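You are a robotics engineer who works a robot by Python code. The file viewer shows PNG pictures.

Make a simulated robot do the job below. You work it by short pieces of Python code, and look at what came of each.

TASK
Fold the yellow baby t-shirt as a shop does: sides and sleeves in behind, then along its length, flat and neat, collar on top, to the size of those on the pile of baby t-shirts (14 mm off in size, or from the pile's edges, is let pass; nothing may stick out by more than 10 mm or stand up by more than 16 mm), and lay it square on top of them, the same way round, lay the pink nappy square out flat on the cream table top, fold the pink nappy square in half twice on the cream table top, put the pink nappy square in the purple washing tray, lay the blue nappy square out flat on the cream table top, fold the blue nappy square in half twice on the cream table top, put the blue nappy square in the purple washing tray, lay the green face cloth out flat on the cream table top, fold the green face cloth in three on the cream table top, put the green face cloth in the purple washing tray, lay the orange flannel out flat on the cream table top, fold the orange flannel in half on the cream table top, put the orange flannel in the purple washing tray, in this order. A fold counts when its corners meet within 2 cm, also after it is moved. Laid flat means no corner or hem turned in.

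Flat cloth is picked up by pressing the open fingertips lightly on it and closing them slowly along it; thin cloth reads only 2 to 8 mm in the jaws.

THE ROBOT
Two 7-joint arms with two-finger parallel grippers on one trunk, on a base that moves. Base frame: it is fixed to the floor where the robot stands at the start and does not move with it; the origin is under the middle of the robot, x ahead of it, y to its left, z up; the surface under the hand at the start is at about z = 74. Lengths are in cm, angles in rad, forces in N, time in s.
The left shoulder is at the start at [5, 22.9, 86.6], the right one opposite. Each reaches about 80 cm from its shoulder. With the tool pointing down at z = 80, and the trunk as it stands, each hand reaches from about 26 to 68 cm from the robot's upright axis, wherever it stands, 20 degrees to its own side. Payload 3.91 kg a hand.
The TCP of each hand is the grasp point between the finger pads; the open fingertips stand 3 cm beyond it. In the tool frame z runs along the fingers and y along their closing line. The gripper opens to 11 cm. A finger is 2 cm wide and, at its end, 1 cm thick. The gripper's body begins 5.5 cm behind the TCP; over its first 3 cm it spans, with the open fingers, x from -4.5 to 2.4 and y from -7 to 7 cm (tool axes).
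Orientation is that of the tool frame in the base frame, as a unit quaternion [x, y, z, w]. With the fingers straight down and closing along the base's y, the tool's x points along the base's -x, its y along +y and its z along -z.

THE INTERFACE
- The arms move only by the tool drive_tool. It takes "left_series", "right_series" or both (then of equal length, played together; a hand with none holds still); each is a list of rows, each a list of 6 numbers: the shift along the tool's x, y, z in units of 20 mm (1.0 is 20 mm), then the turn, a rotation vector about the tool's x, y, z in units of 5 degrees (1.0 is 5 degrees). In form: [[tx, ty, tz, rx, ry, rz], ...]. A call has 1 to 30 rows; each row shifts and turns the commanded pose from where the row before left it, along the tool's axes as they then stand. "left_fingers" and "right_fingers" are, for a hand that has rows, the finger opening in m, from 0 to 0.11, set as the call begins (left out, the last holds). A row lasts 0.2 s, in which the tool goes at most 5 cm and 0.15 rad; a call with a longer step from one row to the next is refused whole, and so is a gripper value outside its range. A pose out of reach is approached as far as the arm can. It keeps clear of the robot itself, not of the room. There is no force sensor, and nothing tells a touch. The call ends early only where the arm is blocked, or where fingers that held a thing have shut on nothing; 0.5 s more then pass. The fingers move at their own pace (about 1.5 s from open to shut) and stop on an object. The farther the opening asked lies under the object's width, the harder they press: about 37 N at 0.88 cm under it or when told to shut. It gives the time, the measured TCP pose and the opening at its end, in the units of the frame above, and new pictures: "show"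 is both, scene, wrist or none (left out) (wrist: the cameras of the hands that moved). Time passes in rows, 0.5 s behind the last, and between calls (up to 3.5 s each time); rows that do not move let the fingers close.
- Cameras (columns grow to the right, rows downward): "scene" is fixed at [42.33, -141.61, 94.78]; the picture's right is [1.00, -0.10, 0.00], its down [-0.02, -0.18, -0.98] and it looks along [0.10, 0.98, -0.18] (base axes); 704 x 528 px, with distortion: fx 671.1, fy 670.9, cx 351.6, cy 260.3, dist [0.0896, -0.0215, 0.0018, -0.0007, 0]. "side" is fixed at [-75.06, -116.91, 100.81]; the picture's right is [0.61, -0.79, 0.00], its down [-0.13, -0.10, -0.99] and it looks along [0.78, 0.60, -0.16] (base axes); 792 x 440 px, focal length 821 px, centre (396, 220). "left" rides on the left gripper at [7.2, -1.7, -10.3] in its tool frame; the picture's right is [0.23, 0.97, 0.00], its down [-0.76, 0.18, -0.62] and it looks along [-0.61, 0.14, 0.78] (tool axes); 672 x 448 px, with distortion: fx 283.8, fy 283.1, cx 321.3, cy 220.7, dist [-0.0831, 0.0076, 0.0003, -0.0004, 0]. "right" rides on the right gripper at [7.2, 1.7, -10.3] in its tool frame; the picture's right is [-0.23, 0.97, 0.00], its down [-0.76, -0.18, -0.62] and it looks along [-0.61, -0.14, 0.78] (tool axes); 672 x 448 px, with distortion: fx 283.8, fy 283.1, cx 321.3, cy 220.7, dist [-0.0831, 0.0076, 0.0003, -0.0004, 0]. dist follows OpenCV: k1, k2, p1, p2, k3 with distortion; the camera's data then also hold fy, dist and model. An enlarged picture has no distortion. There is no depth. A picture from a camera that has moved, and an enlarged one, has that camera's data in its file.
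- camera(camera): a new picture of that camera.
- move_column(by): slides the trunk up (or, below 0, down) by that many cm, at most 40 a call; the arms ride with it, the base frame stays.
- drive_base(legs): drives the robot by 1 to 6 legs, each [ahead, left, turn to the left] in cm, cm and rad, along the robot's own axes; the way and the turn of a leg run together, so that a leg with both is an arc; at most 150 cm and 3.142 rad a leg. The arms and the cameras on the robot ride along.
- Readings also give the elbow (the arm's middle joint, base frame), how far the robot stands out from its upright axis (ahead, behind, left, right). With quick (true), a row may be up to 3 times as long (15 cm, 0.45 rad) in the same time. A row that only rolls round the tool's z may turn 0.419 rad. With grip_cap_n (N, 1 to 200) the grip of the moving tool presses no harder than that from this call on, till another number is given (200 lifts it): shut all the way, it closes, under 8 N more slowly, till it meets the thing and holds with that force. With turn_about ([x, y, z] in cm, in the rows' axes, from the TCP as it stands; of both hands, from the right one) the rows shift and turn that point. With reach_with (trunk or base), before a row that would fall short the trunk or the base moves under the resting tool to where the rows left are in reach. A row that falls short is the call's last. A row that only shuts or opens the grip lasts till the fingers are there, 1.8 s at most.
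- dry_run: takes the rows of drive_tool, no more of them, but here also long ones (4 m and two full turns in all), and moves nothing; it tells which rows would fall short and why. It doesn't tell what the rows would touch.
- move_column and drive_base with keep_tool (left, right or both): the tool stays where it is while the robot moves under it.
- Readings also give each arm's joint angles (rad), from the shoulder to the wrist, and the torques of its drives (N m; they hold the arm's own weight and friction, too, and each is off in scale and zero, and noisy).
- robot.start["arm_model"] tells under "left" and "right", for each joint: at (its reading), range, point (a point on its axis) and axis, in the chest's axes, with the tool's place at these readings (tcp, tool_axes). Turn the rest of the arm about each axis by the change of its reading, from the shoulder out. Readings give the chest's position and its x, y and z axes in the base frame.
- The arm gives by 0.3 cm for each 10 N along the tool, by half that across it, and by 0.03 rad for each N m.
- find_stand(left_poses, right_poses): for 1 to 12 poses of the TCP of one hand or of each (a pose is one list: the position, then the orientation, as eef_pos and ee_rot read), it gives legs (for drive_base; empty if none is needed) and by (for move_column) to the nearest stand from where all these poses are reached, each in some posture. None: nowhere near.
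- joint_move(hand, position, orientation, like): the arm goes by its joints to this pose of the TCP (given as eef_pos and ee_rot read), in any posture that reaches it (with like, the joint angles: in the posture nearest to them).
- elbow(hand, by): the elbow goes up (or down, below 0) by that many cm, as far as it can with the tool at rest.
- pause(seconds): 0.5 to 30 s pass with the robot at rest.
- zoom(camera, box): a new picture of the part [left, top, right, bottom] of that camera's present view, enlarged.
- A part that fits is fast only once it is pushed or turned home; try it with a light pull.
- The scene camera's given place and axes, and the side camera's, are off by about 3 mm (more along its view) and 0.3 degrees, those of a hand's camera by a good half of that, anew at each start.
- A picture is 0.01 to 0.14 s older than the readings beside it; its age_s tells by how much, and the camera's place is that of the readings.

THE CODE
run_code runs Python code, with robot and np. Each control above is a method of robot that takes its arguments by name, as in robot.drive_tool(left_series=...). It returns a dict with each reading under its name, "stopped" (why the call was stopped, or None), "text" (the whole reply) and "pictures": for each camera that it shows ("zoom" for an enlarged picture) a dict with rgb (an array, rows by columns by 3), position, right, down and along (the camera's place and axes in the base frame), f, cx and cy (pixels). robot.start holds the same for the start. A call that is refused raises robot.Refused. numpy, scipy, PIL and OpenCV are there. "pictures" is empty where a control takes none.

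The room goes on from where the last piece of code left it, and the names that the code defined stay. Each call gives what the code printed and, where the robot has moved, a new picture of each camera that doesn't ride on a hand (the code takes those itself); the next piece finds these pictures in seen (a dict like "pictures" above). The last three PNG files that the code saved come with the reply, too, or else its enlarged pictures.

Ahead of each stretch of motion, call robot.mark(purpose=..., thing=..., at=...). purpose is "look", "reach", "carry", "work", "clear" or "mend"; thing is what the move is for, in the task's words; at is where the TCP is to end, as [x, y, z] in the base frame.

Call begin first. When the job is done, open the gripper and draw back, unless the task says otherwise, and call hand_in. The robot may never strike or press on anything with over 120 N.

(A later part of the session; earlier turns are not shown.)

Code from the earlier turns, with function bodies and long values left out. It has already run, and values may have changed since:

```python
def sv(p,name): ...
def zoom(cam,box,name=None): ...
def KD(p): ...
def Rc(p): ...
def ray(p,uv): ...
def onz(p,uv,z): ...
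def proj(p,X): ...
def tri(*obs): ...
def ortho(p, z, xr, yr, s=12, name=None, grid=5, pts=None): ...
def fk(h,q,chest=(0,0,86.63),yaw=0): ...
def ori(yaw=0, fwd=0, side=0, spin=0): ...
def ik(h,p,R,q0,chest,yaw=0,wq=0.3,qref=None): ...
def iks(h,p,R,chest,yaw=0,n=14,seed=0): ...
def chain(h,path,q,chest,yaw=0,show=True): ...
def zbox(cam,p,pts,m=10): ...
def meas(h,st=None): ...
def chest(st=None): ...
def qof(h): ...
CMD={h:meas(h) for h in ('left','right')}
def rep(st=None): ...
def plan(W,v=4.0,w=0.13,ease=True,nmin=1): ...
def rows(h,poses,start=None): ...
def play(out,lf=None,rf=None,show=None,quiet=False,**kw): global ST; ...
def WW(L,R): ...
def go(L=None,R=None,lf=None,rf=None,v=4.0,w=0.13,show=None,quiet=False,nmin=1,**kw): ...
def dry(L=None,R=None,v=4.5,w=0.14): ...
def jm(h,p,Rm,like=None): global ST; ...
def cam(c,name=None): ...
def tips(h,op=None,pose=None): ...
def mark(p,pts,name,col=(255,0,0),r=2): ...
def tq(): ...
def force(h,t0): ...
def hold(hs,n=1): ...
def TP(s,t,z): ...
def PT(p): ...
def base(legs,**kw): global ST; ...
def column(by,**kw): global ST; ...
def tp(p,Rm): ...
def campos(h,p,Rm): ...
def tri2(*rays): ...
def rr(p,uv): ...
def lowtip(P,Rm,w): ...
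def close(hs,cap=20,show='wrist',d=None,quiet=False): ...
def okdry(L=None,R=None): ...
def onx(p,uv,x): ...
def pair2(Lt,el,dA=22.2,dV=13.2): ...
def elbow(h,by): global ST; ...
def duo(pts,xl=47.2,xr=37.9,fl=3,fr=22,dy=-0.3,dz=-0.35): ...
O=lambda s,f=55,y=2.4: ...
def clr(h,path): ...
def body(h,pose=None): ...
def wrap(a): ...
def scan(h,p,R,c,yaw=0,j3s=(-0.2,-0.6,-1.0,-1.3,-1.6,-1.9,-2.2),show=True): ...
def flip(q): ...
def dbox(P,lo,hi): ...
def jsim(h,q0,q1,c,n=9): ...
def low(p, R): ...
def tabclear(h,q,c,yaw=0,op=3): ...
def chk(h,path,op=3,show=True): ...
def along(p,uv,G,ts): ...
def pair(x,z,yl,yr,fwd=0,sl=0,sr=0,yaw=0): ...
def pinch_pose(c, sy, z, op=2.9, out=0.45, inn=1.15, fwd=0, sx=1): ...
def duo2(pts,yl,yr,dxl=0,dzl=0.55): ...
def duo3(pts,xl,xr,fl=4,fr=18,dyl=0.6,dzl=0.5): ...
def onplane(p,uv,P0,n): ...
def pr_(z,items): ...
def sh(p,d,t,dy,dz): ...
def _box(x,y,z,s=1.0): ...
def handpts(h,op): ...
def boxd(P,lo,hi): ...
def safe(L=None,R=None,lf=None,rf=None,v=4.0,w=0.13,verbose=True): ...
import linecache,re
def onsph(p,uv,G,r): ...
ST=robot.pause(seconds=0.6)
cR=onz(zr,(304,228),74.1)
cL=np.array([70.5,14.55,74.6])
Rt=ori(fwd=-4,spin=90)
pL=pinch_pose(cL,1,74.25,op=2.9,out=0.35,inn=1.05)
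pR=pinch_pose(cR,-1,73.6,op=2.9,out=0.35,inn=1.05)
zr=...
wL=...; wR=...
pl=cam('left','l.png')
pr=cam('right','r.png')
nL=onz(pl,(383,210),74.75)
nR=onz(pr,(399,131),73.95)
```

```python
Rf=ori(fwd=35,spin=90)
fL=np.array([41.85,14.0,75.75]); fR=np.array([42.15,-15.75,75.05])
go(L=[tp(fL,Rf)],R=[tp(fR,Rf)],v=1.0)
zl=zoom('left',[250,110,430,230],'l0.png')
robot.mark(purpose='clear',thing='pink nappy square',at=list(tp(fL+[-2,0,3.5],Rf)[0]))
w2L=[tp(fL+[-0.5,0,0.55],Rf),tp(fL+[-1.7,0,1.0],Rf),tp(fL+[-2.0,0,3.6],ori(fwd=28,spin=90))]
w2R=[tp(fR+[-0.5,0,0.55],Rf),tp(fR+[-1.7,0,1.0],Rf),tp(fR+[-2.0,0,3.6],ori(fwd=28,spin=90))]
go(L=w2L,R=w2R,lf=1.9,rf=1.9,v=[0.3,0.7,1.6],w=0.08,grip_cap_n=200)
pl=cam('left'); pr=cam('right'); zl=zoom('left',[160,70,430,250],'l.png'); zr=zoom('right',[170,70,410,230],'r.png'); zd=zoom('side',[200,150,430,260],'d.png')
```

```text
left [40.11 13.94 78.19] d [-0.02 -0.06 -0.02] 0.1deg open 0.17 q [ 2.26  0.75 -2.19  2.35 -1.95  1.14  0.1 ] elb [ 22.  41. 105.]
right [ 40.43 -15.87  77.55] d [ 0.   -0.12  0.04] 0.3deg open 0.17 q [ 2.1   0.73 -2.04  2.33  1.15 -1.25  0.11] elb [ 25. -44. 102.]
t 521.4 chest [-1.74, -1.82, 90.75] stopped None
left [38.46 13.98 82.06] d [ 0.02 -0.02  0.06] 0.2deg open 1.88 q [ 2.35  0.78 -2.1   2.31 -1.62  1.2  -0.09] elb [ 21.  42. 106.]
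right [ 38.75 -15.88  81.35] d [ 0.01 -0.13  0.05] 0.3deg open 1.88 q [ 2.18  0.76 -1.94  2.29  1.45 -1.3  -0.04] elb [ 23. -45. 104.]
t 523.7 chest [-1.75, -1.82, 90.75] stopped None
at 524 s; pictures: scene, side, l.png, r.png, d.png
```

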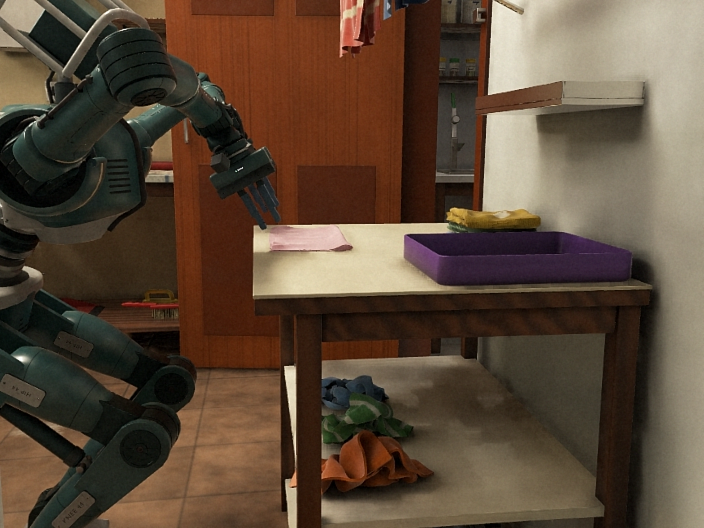

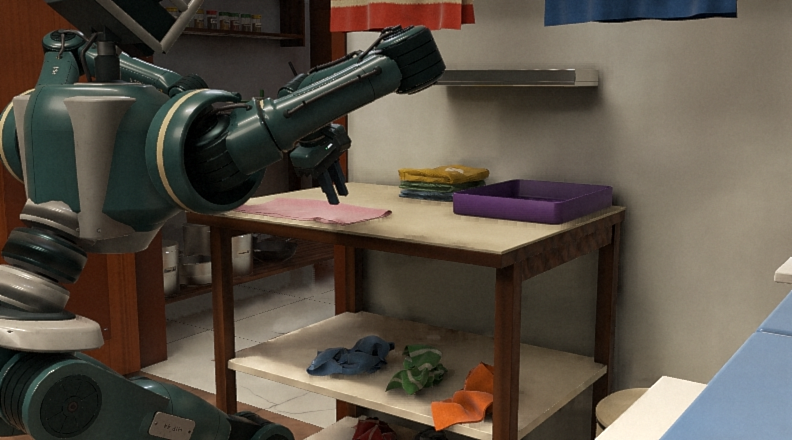

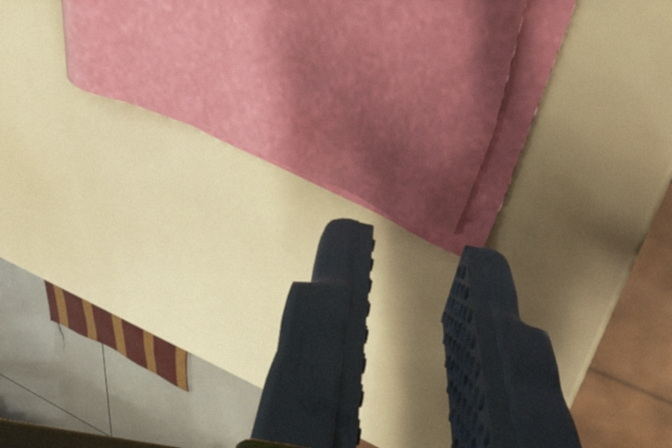

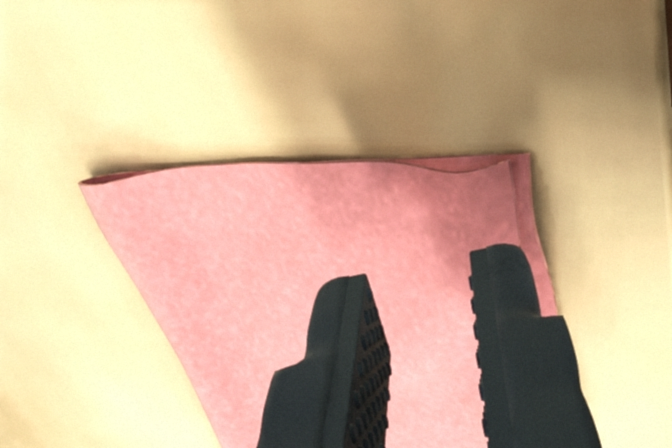

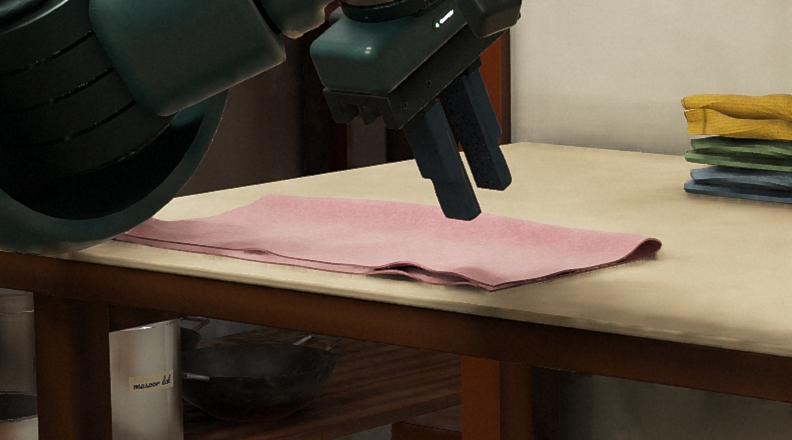

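```python
pr_(zr,[('A',(531,153),73.95),('B',(508,160),74.3),('fold',(81,183),74.4)])
pr_(zl,[('D',(481,258),74.75),('C',(457,233),75.1),('fold',(68,78),75.0),('hem',(200,130),74.75),('hem2',(340,198),74.75)])
```

```text
A [ 39.7  -16.95  73.95]
B [ 40.13 -16.95  74.3 ]
fold [ 55.49 -16.75  74.4 ]
D [39.37 15.32 74.75]
C [40.17 14.75 75.1 ]
fold [55.12 15.47 75.  ]
hem [49.61 15.32 74.75]
hem2 [44.18 15.45 74.75]
at 524 s; pictures: none, as the robot has not moved
```

```python
RL=ori(spin=180,fwd=6,side=-5.5); RR=ori(spin=0,fwd=18,side=-5.5)
wL=[tp((47.5,14.5,81.5),ori(spin=135,fwd=16,side=-3)),tp((53.8,14.2,78.0),RL)]
wR=[tp((39.5,-3,81),ori(spin=45,fwd=23,side=-3)),tp((41.3,13.0,77.4),RR)]
clr('right',wR); s=safe(L=wL,R=wR,lf=3.4,rf=3.4,v=3.5,w=0.14)
if okdry(L=wL,R=wR) and min(s)>1.2:
    robot.mark(purpose='reach',thing='pink nappy square',at=list(wL[-1][0]))
    go(L=wL,R=wR,lf=3.4,rf=3.4,v=3.5,w=0.14)
    pl=cam('left'); pr=cam('right'); zl=zoom('left',[220,70,420,220],'l.png'); zr=zoom('right',[220,70,420,220],'r.png')
```

```text
[ 2.16  0.28 -1.8   1.96  1.68 -1.39  0.84] elb [ 29. -31. 107.] wrist [ 30.9  -1.9 101.2] cam [28.5 -6.4 91. ]
[ 1.92 -0.26 -1.7   1.29  1.64 -1.54  1.52] elb [ 31. -15. 101.] wrist [34.5 15.  98.2] cam [30.3 15.7 87.6]
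hand-hand [15.2 13.8 13.  12.  10.1  8.6  7.2  4.8  3.3  2.9  3.3  4.5  5.4] {}
left [53.49 14.53 80.97] d [0.   0.04 0.  ] 0.2deg open 3.39 q [ 2.09  0.51 -2.11  1.39 -1.07  1.27  0.72] elb [ 28.  35. 104.]
right [40.35 13.19 80.16] d [-0.02 -0.08 -0.08] 0.1deg open 3.39 q [ 2.05 -0.28 -1.83  1.3   1.81 -1.41  1.5 ] elb [ 29. -14. 104.]
t 526.9 chest [-1.75, -1.82, 90.78] stopped None
at 527 s; pictures: scene, side, l.png, r.png
```

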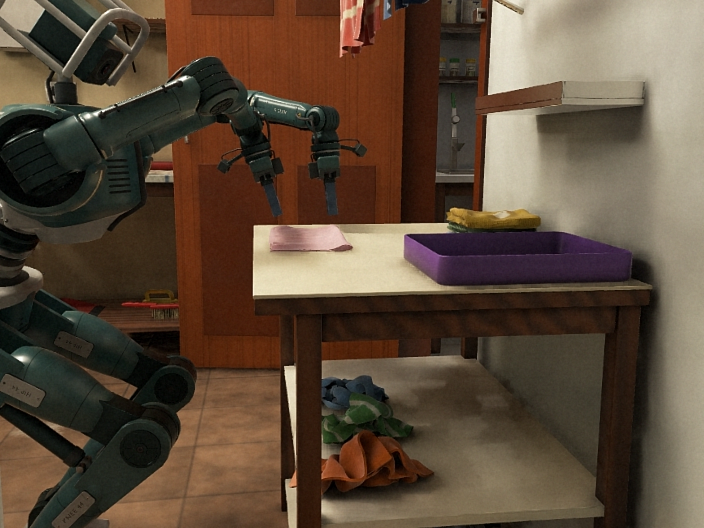

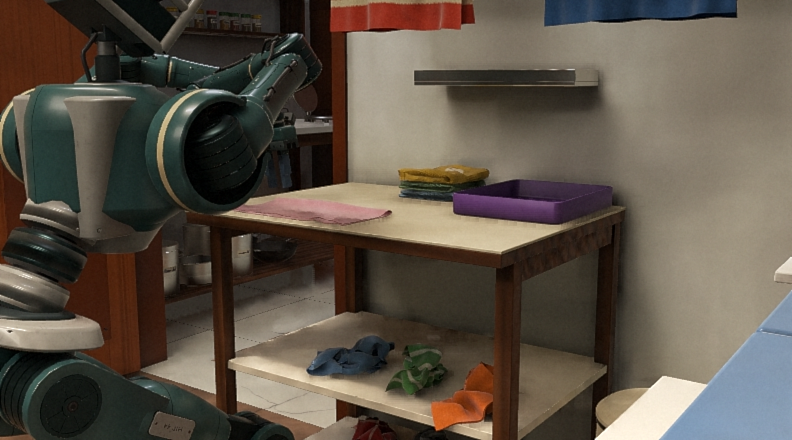

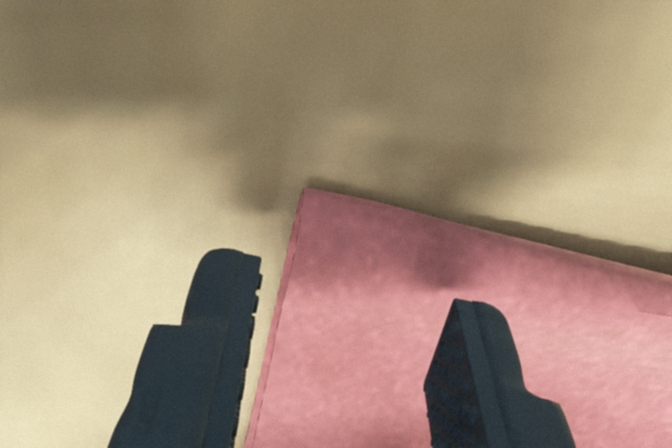

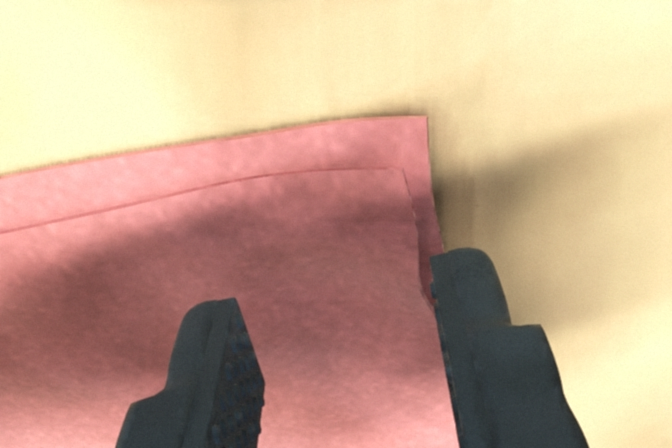

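```python
D0=onz(zr,(427,116),73.95); C0=onz(zr,(403,169),74.3); H0=onz(zr,(440,245),73.95); T0=onz(zl,(305,187),74.85); H1=onz(zl,(258,400),74.7); print(D0,C0,H0,T0,H1)
pL=np.array([T0[0]-1.3,H1[1]+0.3-1.7,74.35]); pR=np.array([C0[0]+1.15,H0[1]+0.3-1.7,74.0]); print(pL,pR)
wL=[tp(pL+[0,0,1.4],RL),tp(pL,RL)]; wR=[tp(pR+[0,0,1.4],RR),tp(pR,RR)]
if okdry(L=wL,R=wR) and min(safe(L=wL,R=wR))>1.2:
    go(L=wL,R=wR,v=[1.4,0.8])
    zl=zoom('left',[230,100,430,240],'l.png'); zr=zoom('right',[230,100,430,240],'r.png'); zs=zoom('scene',[250,195,370,265],'s.png')
```

```text
[39.86385675 14.71686408 73.95      ] [40.68877269 14.12890826 74.3       ] [43.13004641 14.58917875 73.95      ] [55.18707662 14.93740885 74.85      ] [49.95590338 14.98361234 74.7       ]
[53.88707662 13.58361234 74.35      ] [41.83877269 13.18917875 74.        ]
hand-hand [4.9] {}
left [53.56 13.83 77.77] d [-0.01 -0.04  0.45] 0.1deg open 3.39 q [ 2.04  0.49 -2.13  1.41 -1.11  1.2   0.75] elb [ 29.  34. 102.]
right [40.94 13.35 77.16] d [ 0.03 -0.11  0.32] 0.4deg open 3.36 q [ 1.99 -0.3  -1.88  1.3   1.76 -1.37  1.52] elb [ 30. -14. 102.]
t 528.2 chest [-1.82, -1.85, 90.81] stopped None
at 528 s; pictures: scene, side, l.png, r.png, s.png
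```

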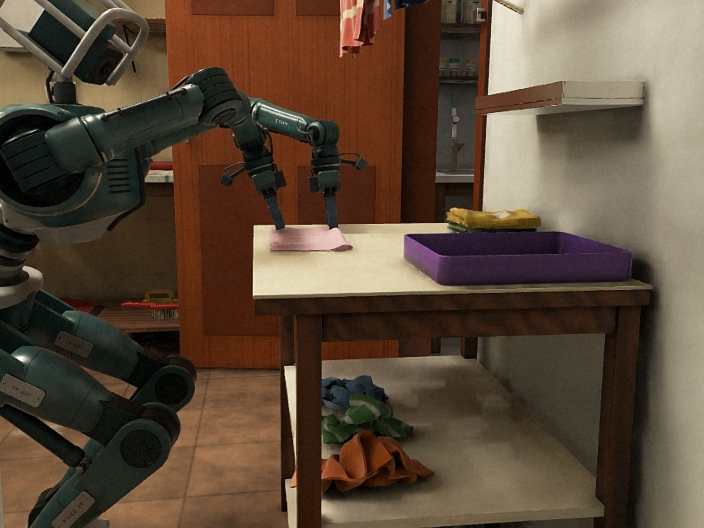

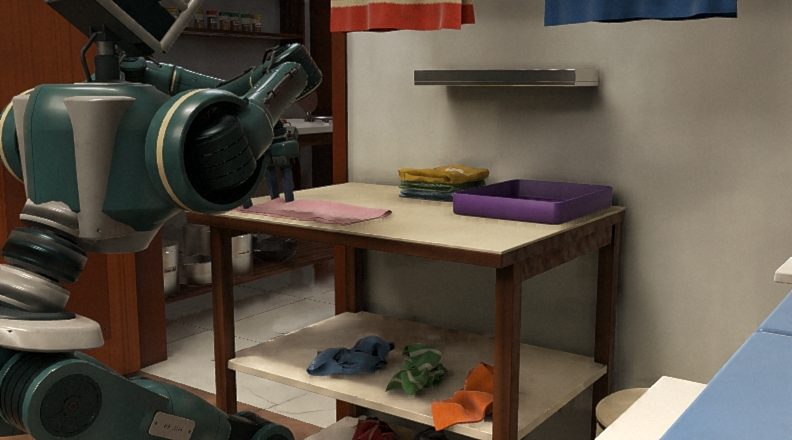

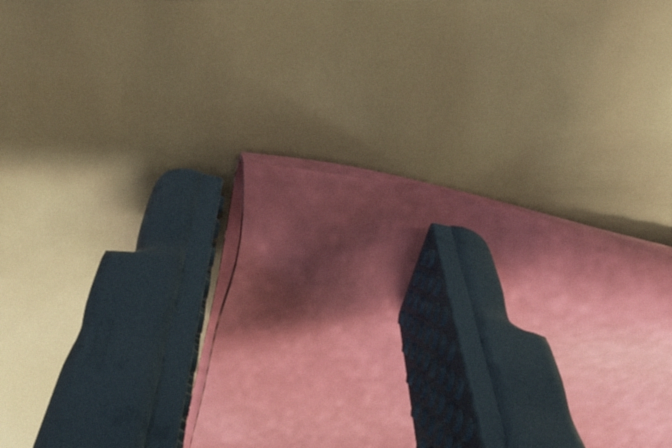

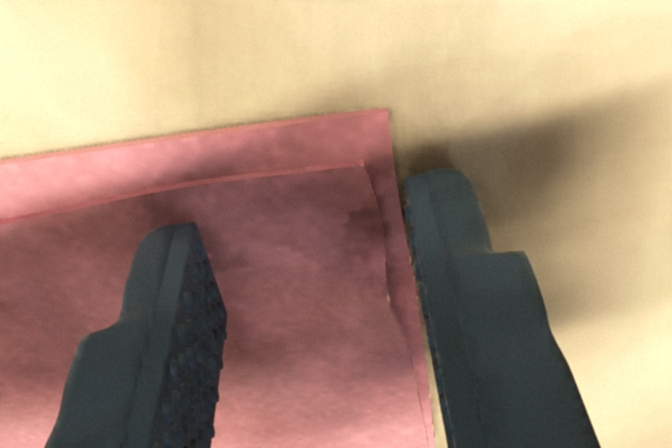

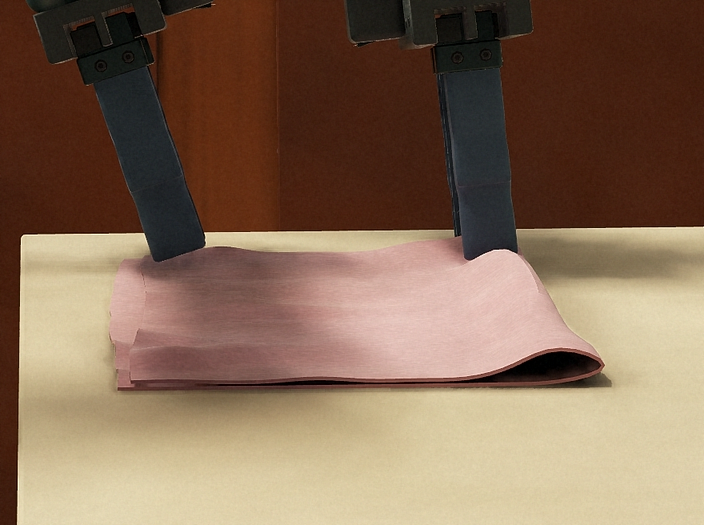

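```python
close(['left','right'],cap=30,d={'left':(0,-0.6,0.1),'right':(0,-0.6,0.0)},show=None)
if min(ST['left_opening'],ST['right_opening'])>0.12:
    robot.mark(purpose='work',thing='pink nappy square',at=[41.5,-14,77.5])
    wL,wR=duo3([(12.0,76.6,-4)],(53.9,53.9),(41.85,41.85),fl=6,dyl=0.4)
    go(L=wL,R=wR,v=1.3)
zl=zoom('left',[230,100,430,240],'l.png'); zr=zoom('right',[230,100,430,240],'r.png'); zs=zoom('scene',[250,195,370,265],'s.png')
```

```text
left [53.49 13.31 77.74] d [-0.08  0.04  0.32] 0.2deg open 0.2 q [ 2.04  0.49 -2.13  1.42 -1.11  1.19  0.77] elb [ 29.  34. 102.]
right [40.97 12.82 77.09] d [ 0.06 -0.04  0.25] 0.2deg open 0.14 q [ 2.01 -0.29 -1.89  1.31  1.78 -1.35  1.52] elb [ 30. -14. 103.]
t 529.8 chest [-1.8, -1.83, 90.81] stopped None
left [53.5  12.62 80.13] d [-0.09  0.01  0.05] 0.1deg open 0.2 q [ 2.08  0.44 -2.13  1.39 -1.08  1.25  0.77] elb [ 29.  33. 104.]
right [40.94 12.19 79.49] d [ 0.02 -0.01  0.04] 0.3deg open 0.14 q [ 2.04 -0.24 -1.85  1.35  1.8  -1.37  1.52] elb [ 30. -16. 104.]
t 531.3 chest [-1.73, -1.82, 90.81] stopped None
at 531 s; pictures: scene, side, l.png, r.png, s.png
```

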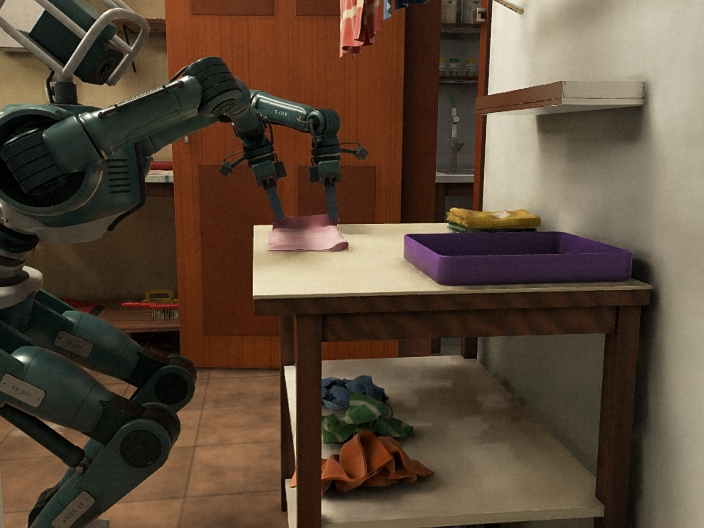

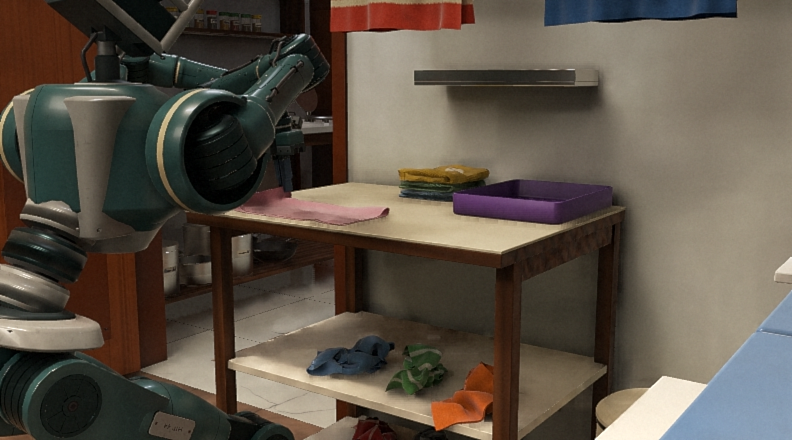

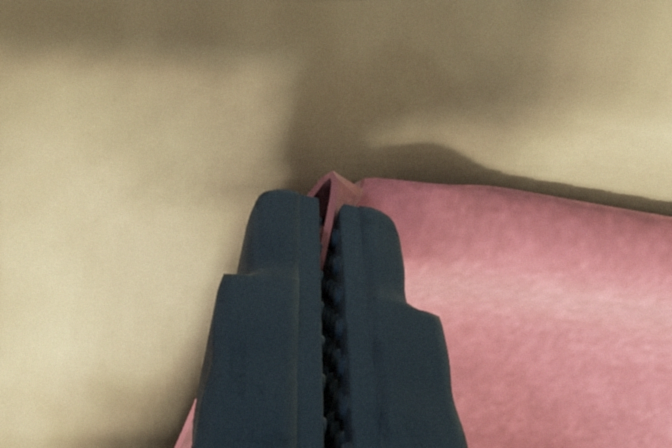

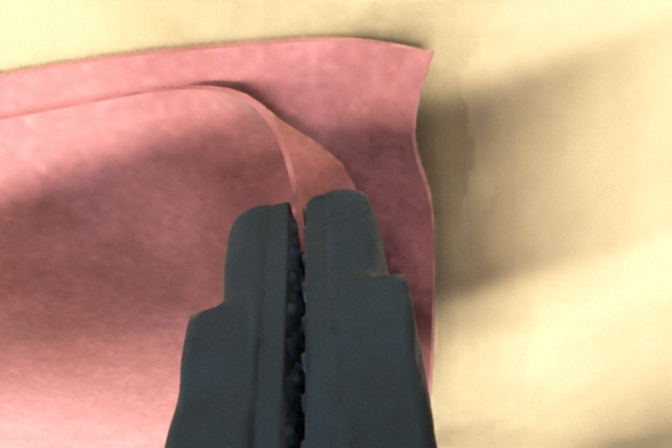

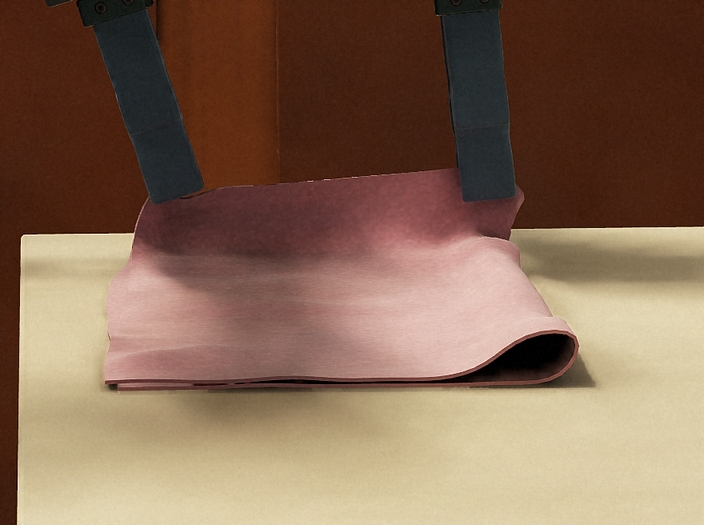

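```python
D1=onz(zr,(433,50),74.6); H1r=onz(zr,(434,230),74.2); print(D1,H1r)
def rollpose(pin,u,gap,th,Rfun):
    # pin: inner pad's bottom edge (centre of its width); u: horizontal unit vector inner->outer; th: tilt in deg
    Rm=Rfun(th); a=Rm[:,1]*np.sign(Rm[:,1]@u)
    return tp(np.array(pin)+a*gap/2,Rm)
def rollth(gap,hstack,thmax): return min(thmax,np.degrees(np.arcsin(min(1,hstack/(gap+0.5)))))
def rollclose(spec,w,cap=30,hstack=0.6,thmax=22,rate=2.1,ease=0.15):
    # spec: {h:(pin,u,Rfun)}
    n=int(np.ceil(((w-0.2)/rate-0.15)/0.2)); out={}
    for h,(pin,u,Rfun) in spec.items():
        L_=[]; thp=rollth(w,hstack,thmax)
        for i in range(1,n+1):
            g=max(0.25,w-rate*(0.2*i+0.12)); th=min(rollth(g,hstack,thmax),thp+8); thp=th
            L_.append(rollpose(np.array(pin)+[0,0,ease*max(0,1-g/1.3)],u,g,th,Rfun))
        out[h]=L_
    play(out,lf=0 if 'left' in spec else None,rf=0 if 'right' in spec else None,grip_cap_n=cap)
RfunR=lambda th: ori(spin=0,fwd=15,side=-th)
# table contact (told) for this posture: earlier centre 74.0+0.32 with fwd18 -> lowest edge 74.0; inner on two plies
yh=H1r[1]+0.35
pin=np.array([41.75,yh-3.4,73.72+0.26+0.5-0.25]); u=np.array([0,1.,0])
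th0=rollth(3.4,0.6,22); P0=rollpose(pin,u,3.4,th0,RfunR); print(th0,tips('right',3.4,P0).round(2))
robot.mark(purpose='mend',thing='pink nappy square',at=list(P0[0]))
go(L=[tp((53.9,12.9,75.2),RL)],R=[tp((41.85,12.5,74.9),ori(spin=0,fwd=17,side=-6))],v=1.2,quiet=True)
go(R=[(P0[0]+[0,0,0.75],P0[1])],rf=3.4,nmin=4,quiet=True,grip_cap_n=200)
go(R=[P0],v=0.6)
zr=zoom('right',[230,100,430,240],'r.png'); zs=zoom('scene',[250,195,370,265],'s.png')
```

```text
[40.07775246 14.34621449 74.6       ] [44.68998687 13.92734957 74.2       ]
8.849883098429038 [[42.72 10.92 74.49]
 [42.72 10.13 74.61]
 [40.78 10.84 73.97]
 [40.78 10.05 74.1 ]
 [42.72 14.28 73.96]
 [42.72 15.07 73.84]
 [40.78 14.2  73.45]
 [40.78 14.99 73.33]]
left [53.52 13.16 78.29] d [-0.07 -0.03  0.12] 0.1deg open 0.2 q [ 2.05  0.48 -2.13  1.4  -1.09  1.2   0.76] elb [ 29.  34. 103.]
right [41.04 12.92 77.25] d [ 0.07 -0.08  0.42] 0.3deg open 3.39 q [ 1.98 -0.32 -1.88  1.22  1.81 -1.44  1.45] elb [ 30. -13. 102.]
t 533.9 chest [-1.78, -1.84, 90.83] stopped None
at 534 s; pictures: scene, side, r.png, s.png
```

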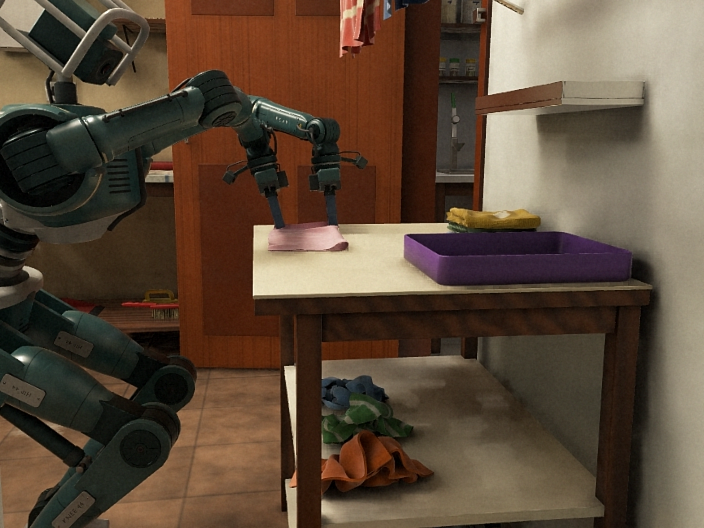

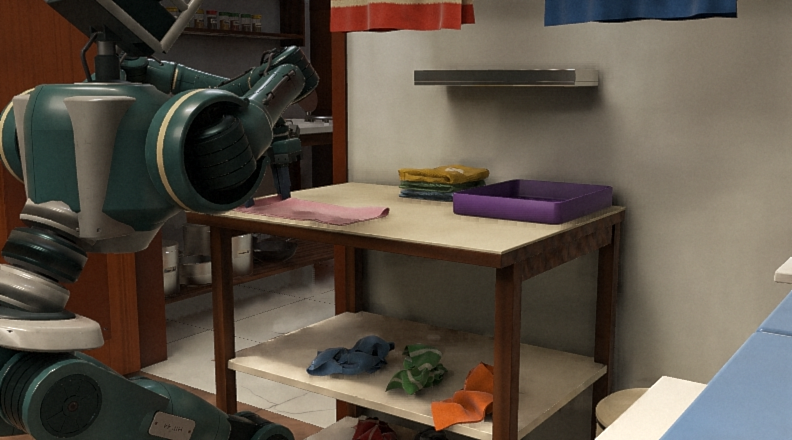

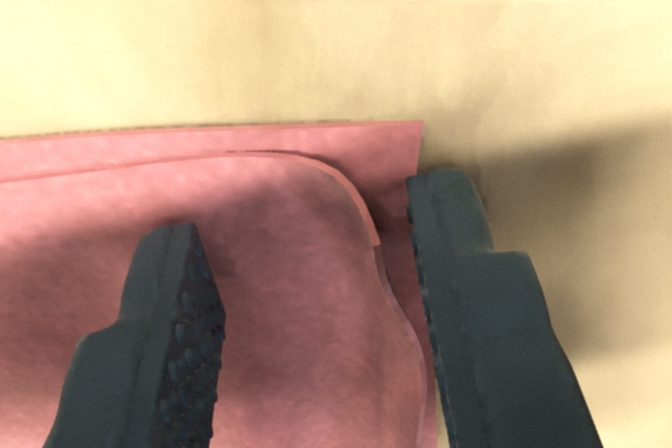

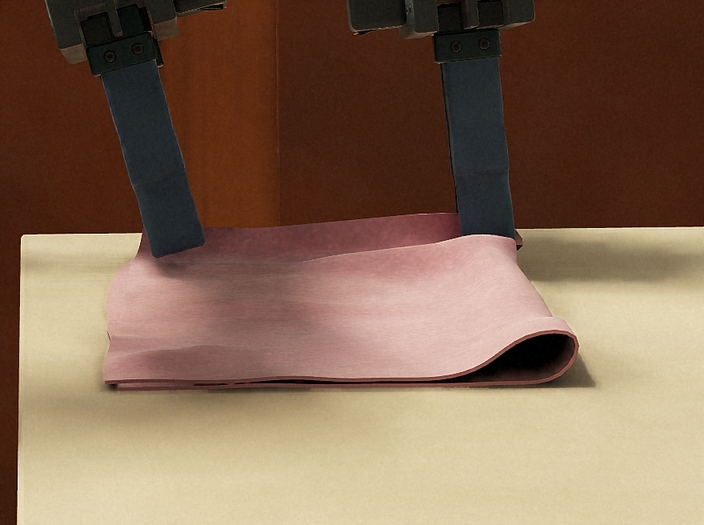

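```python
rollclose({'right':(pin+[0,0,0.1],u,RfunR)},3.4)
p,Rm=CMD['right']; t_=p+3*Rm[:,2]; print(t_)
if ST['right_opening']>0.12:
    go(L=[tp((53.9,12.4,77.1),ori(spin=180,fwd=6,side=-5))],R=[tp((41.8,t_[1]-0.1,76.6),ori(spin=0,fwd=15,side=-15))],v=1.2,w=0.08)
zr=zoom('right',[230,80,430,220],'r.png'); zs=zoom('scene',[250,195,370,265],'s.png')
```

```text
left [53.51 13.18 78.23] d [-0.08 -0.01  0.06] 0.2deg open 0.2 q [ 2.05  0.48 -2.13  1.4  -1.09  1.21  0.76] elb [ 29.  34. 103.]
right [41.04 11.95 77.22] d [ 0.07 -0.13  0.13] 0.4deg open 0.2 q [ 1.73 -0.4  -1.64  1.06  1.45 -1.86  1.36] elb [ 31. -11.  95.]
t 535.8 chest [-1.75, -1.82, 90.77] stopped None
[41.75       10.99324755 74.40432802]
left [53.55 12.7  80.2 ] d [-0.04  0.04  0.13] 0.2deg open 0.2 q [ 2.07  0.46 -2.12  1.38 -1.07  1.25  0.76] elb [ 29.  33. 104.]
right [41.08 11.47 79.35] d [ 0.06 -0.17 -0.05] 0.2deg open 0.17 q [ 1.75 -0.3  -1.56  1.18  1.46 -1.82  1.41] elb [ 32. -14.  96.]
t 536.5 chest [-1.74, -1.81, 90.78] stopped None
at 537 s; pictures: scene, side, r.png, s.png
```

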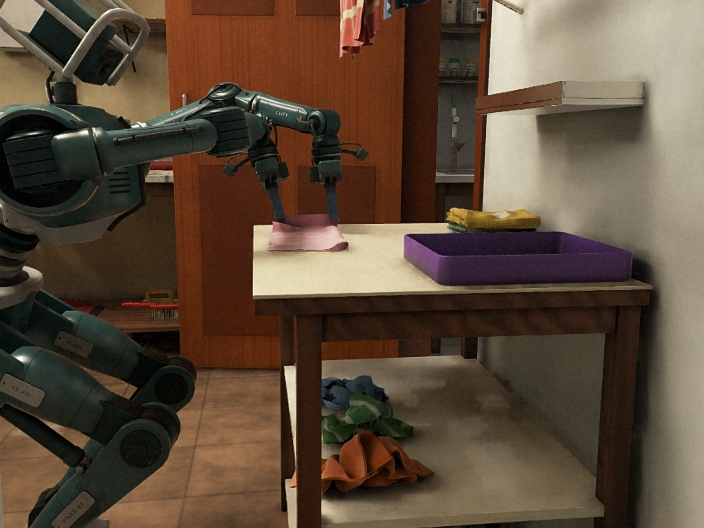

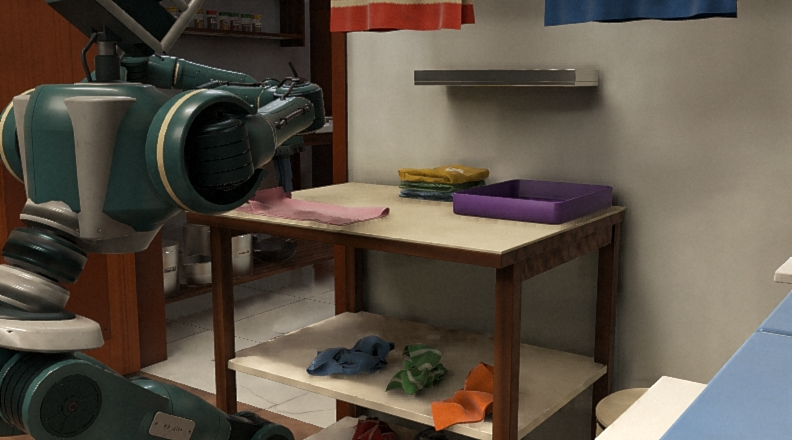

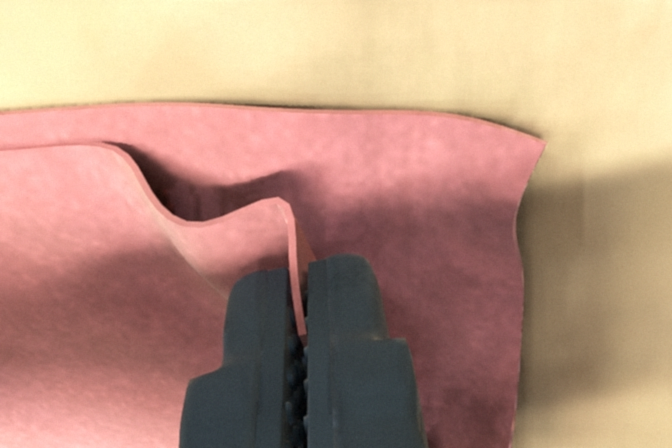

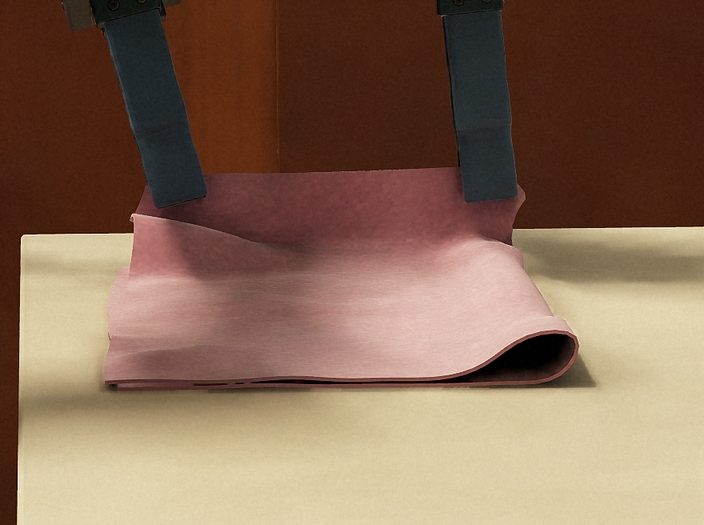

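```python
D1=onz(zr,(545,141),74.4); H1r=onz(zr,(522,300),74.0); print(D1,H1r,onz(zr,(300,108),74.0))
Ru=ori(spin=0,fwd=2,side=-5)
wR=[tp((41.7,12.7,75.0),ori(spin=0,fwd=15,side=-8)),tp((41.4,13.4,76.3),ori(spin=0,fwd=8,side=-6)),tp((41.0,13.2,75.2),Ru),tp((41.0,13.2,73.8),Ru)]
wL=[tp((53.9,12.9,75.3),RL)]*4
clr('right',wR); print(okdry(L=wL,R=wR)); print(safe(L=wL,R=wR,rf=3.4))
```

```text
[40.43912625 14.48180853 74.4       ] [44.40340804 14.01181842 74.        ] [39.76390995 10.45511813 74.        ]
[ 1.82 -0.29 -1.68  1.22  1.59 -1.6   1.47] elb [ 32. -14.  98.] wrist [36.  15.6 96. ] cam [31.3 15.9 85.6]
[ 1.85 -0.3  -1.67  1.11  1.74 -1.61  1.39] elb [ 31. -14.  99.] wrist [38.3 15.7 98. ] cam [32.4 16.4 88.2]
[ 1.82 -0.3  -1.68  1.06  1.81 -1.61  1.34] elb [ 31. -14.  98.] wrist [40.2 15.1 97.1] cam [33.3 16.  88. ]
[ 1.78 -0.3  -1.68  1.07  1.78 -1.6   1.35] elb [ 32. -14.  97.] wrist [40.2 15.1 95.7] cam [33.3 16.  86.6]
True
hand-hand [4.5 4.4 3.6 2.  2.1] {}
(np.float64(1.9967988469442082), np.float64(13.020384475679739))
at 537 s; pictures: scene, side
```

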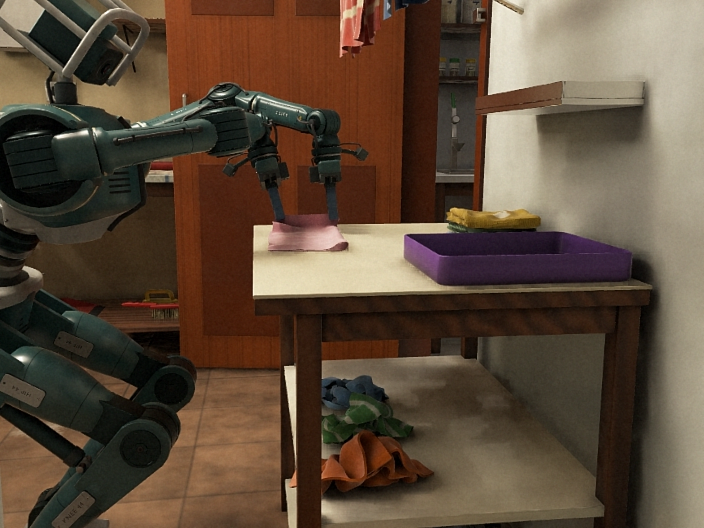

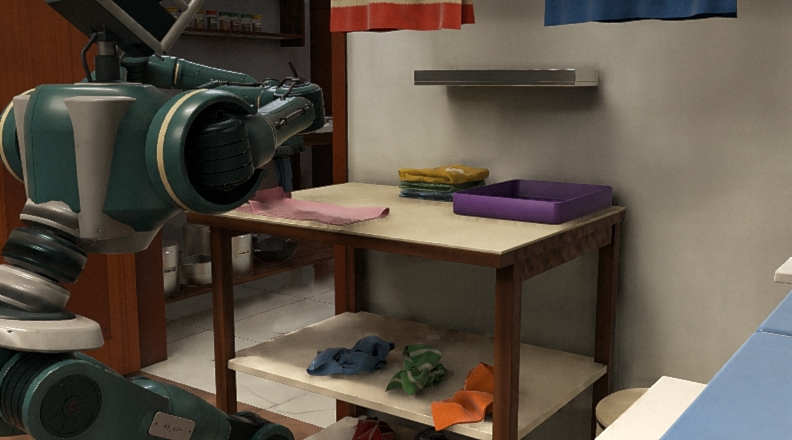

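```python
RL2=ori(spin=180,fwd=2,side=-5.5); Ru=ori(spin=0,fwd=1,side=-5)
robot.mark(purpose='mend',thing='pink nappy square',at=list(tp((41.1,13.0,73.8),Ru)[0]))
go(L=[tp((53.9,12.9,75.3),RL2)],R=[tp((41.7,12.5,75.0),ori(spin=0,fwd=15,side=-8))],v=1.0,quiet=True)
wR=[tp((41.6,13.1,75.5),ori(spin=0,fwd=13,side=-7)),tp((41.2,13.2,76.6),Ru)]
if okdry(R=wR) and min(safe(R=wR,rf=3.4))>1.2:
    go(R=wR,rf=3.4,v=[0.3,0.8],w=0.07,grip_cap_n=40)
zr=zoom('right',[230,80,430,220],'r.png'); zs=zoom('scene',[250,195,370,265],'s.png')
```

```text
hand-hand [4.4 3. ] {}
left [53.73 13.22 78.29] d [-0.07  0.03  0.01] 0.4deg open 0.2 q [ 2.02  0.45 -2.11  1.33 -1.04  1.28  0.71] elb [ 30.  33. 102.]
right [41.14 13.33 79.51] d [-0.01 -0.13 -0.08] 0.2deg open 3.39 q [ 1.67 -0.3  -1.43  1.02  1.56 -1.8   1.33] elb [ 32. -14.  94.]
t 540.2 chest [-1.74, -1.82, 90.78] stopped None
at 540 s; pictures: scene, side, r.png, s.png
```

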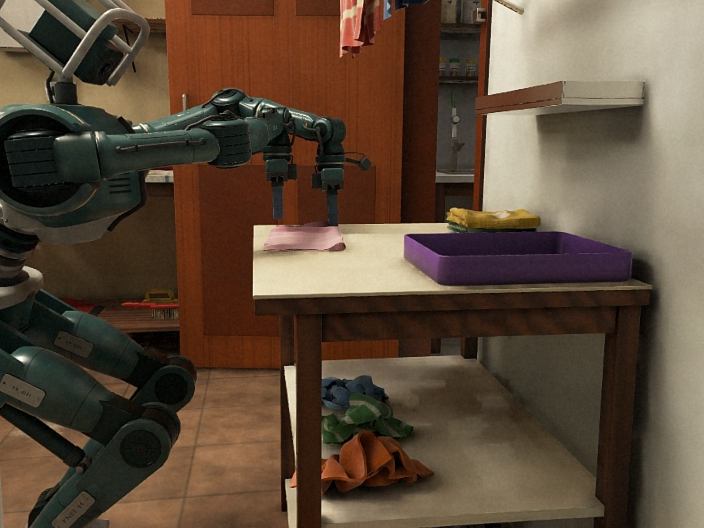

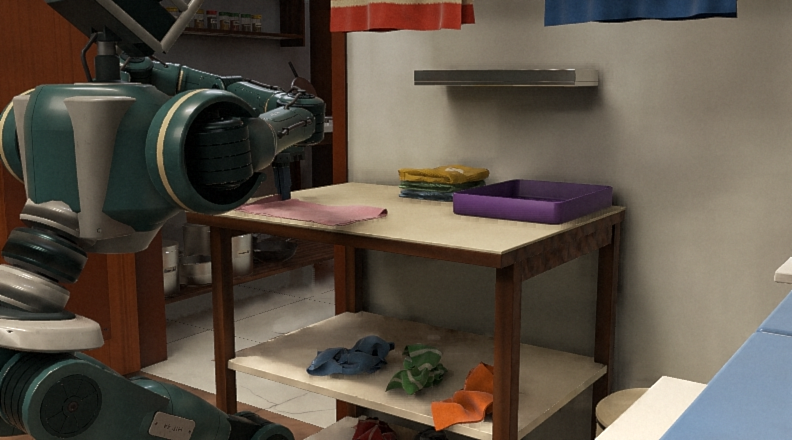

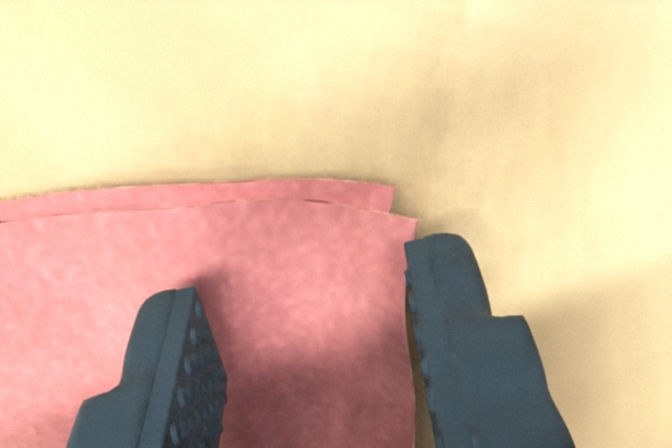

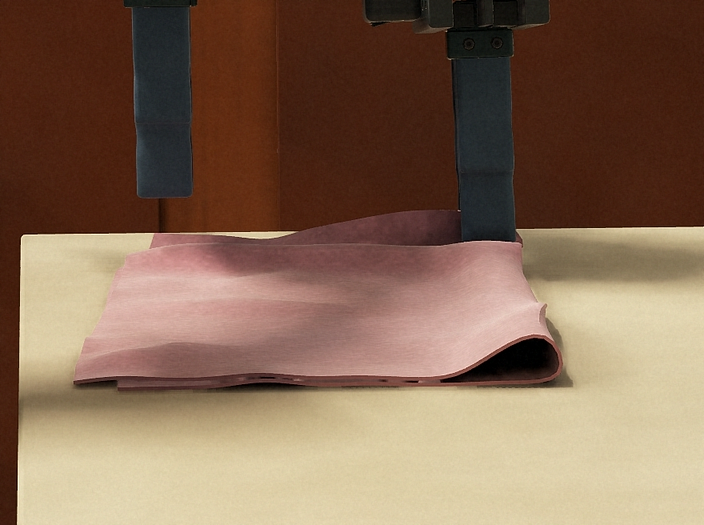

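```python
rep()
Rs=ori(spin=0,fwd=-6,side=0)
wR=[tp((43,3,79),ori(spin=0,fwd=0,side=-3)),tp((48.5,-11.5,77.5),Rs),tp((49.3,-13.0,74.55),Rs)]
clr('right',wR)
if okdry(R=wR) and min(safe(R=wR,v=[4,4,1.6]))>1.5:
    robot.mark(purpose='mend',thing='pink nappy square',at=list(tp((51.5,-13.0,74.55),Rs)[0]))
    go(R=wR,v=[4,4,1.6],quiet=True)
    go(R=[tp((51.2,-13.0,74.5),Rs)],v=0.6)
zs=zoom('scene',[250,195,370,265],'s.png'); pr=cam('right'); zr=zoom('right',[180,0,440,190],'r.png')
```

```text
left [53.73 13.22 78.29] d [-0.07  0.03  0.01] 0.4deg open 0.2 q [ 2.02  0.45 -2.11  1.33 -1.04  1.28  0.71] elb [ 30.  33. 102.]
right [41.14 13.33 79.51] d [-0.01 -0.13 -0.08] 0.2deg open 3.39 q [ 1.67 -0.3  -1.43  1.02  1.56 -1.8   1.33] elb [ 32. -14.  94.]
t 540.2 chest [-1.74, -1.82, 90.78] stopped None
[ 1.94  0.04 -1.73  1.35  1.95 -1.57  1.27] elb [ 32. -24. 102.] wrist [ 43.    4.2 101. ] cam [35.8  5.4 92.2]
[ 1.93  0.37 -1.85  1.35  2.01 -1.57  0.92] elb [ 31. -34. 101.] wrist [ 50.8 -11.5  99.4] cam [42.7 -9.8 91.5]
[ 1.87  0.4  -1.86  1.35  1.96 -1.53  0.89] elb [ 31. -35.  99.] wrist [ 51.6 -13.   96.4] cam [ 43.5 -11.3  88.5]
hand-hand [ 3.   2.3  1.6  1.2  5.5  9.5 12.2 13.4 14.  14.1] {}
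at 540 s; pictures: scene, side, s.png, r.png
```

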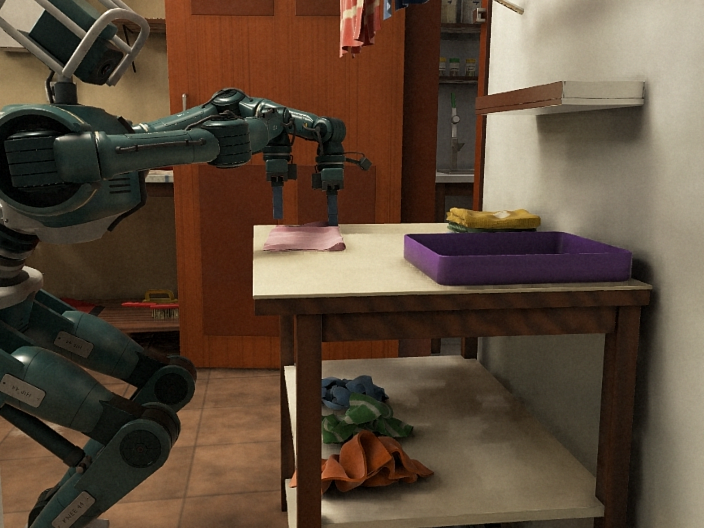

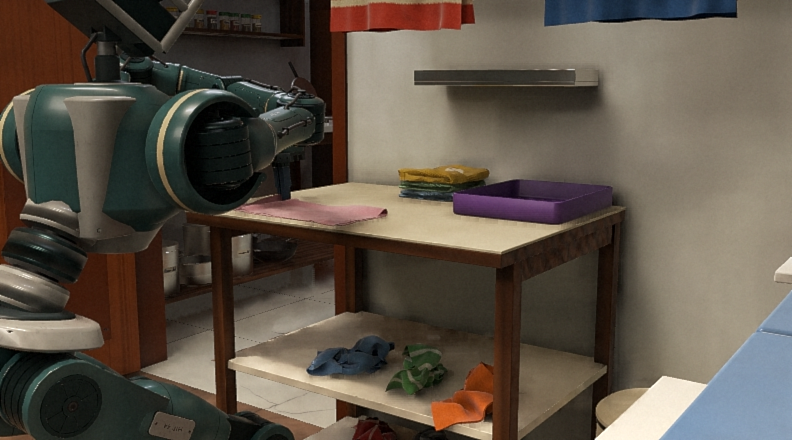

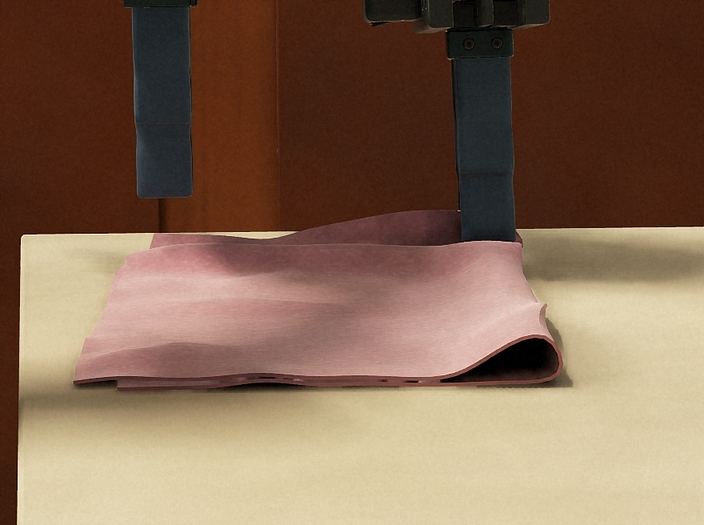

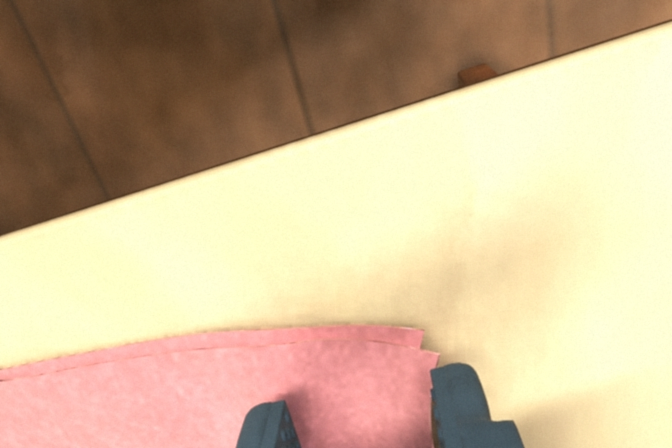

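```python
wR=[tp((41,1,79),ori(spin=0,fwd=2,side=-2)),tp((47.5,-11.5,77.5),Rs),tp((48.9,-13.2,74.55),Rs)]
if okdry(R=wR) and min(safe(R=wR,v=[4,4,1.6]))>1.5:
    robot.mark(purpose='mend',thing='pink nappy square',at=list(tp((51.0,-13.2,74.5),Rs)[0]))
    go(R=wR,v=[4,4,1.6],quiet=True)
    go(R=[tp((51.0,-13.2,74.5),Rs)],v=0.6)
zs=zoom('scene',[250,195,370,265],'s.png'); pr=cam('right'); zr=zoom('right',[180,0,440,190],'r.png')
```

```text
hand-hand [ 3.4  3.5  3.8  3.8  4.7  7.7 10.9 12.7 13.7 14.2 14.3] {}
left [53.73 13.22 78.29] d [-0.07  0.03  0.01] 0.4deg open 0.2 q [ 2.02  0.45 -2.11  1.33 -1.04  1.28  0.71] elb [ 30.  33. 102.]
right [ 51.28 -13.38  77.36] d [-0.03 -0.18 -0.12] 0.1deg open 3.39 q [ 1.61  0.4  -1.46  1.26  1.66 -1.77  0.88] elb [ 33. -35.  92.]
t 544.2 chest [-1.73, -1.82, 90.77] stopped None
at 544 s; pictures: scene, side, s.png, r.png
```

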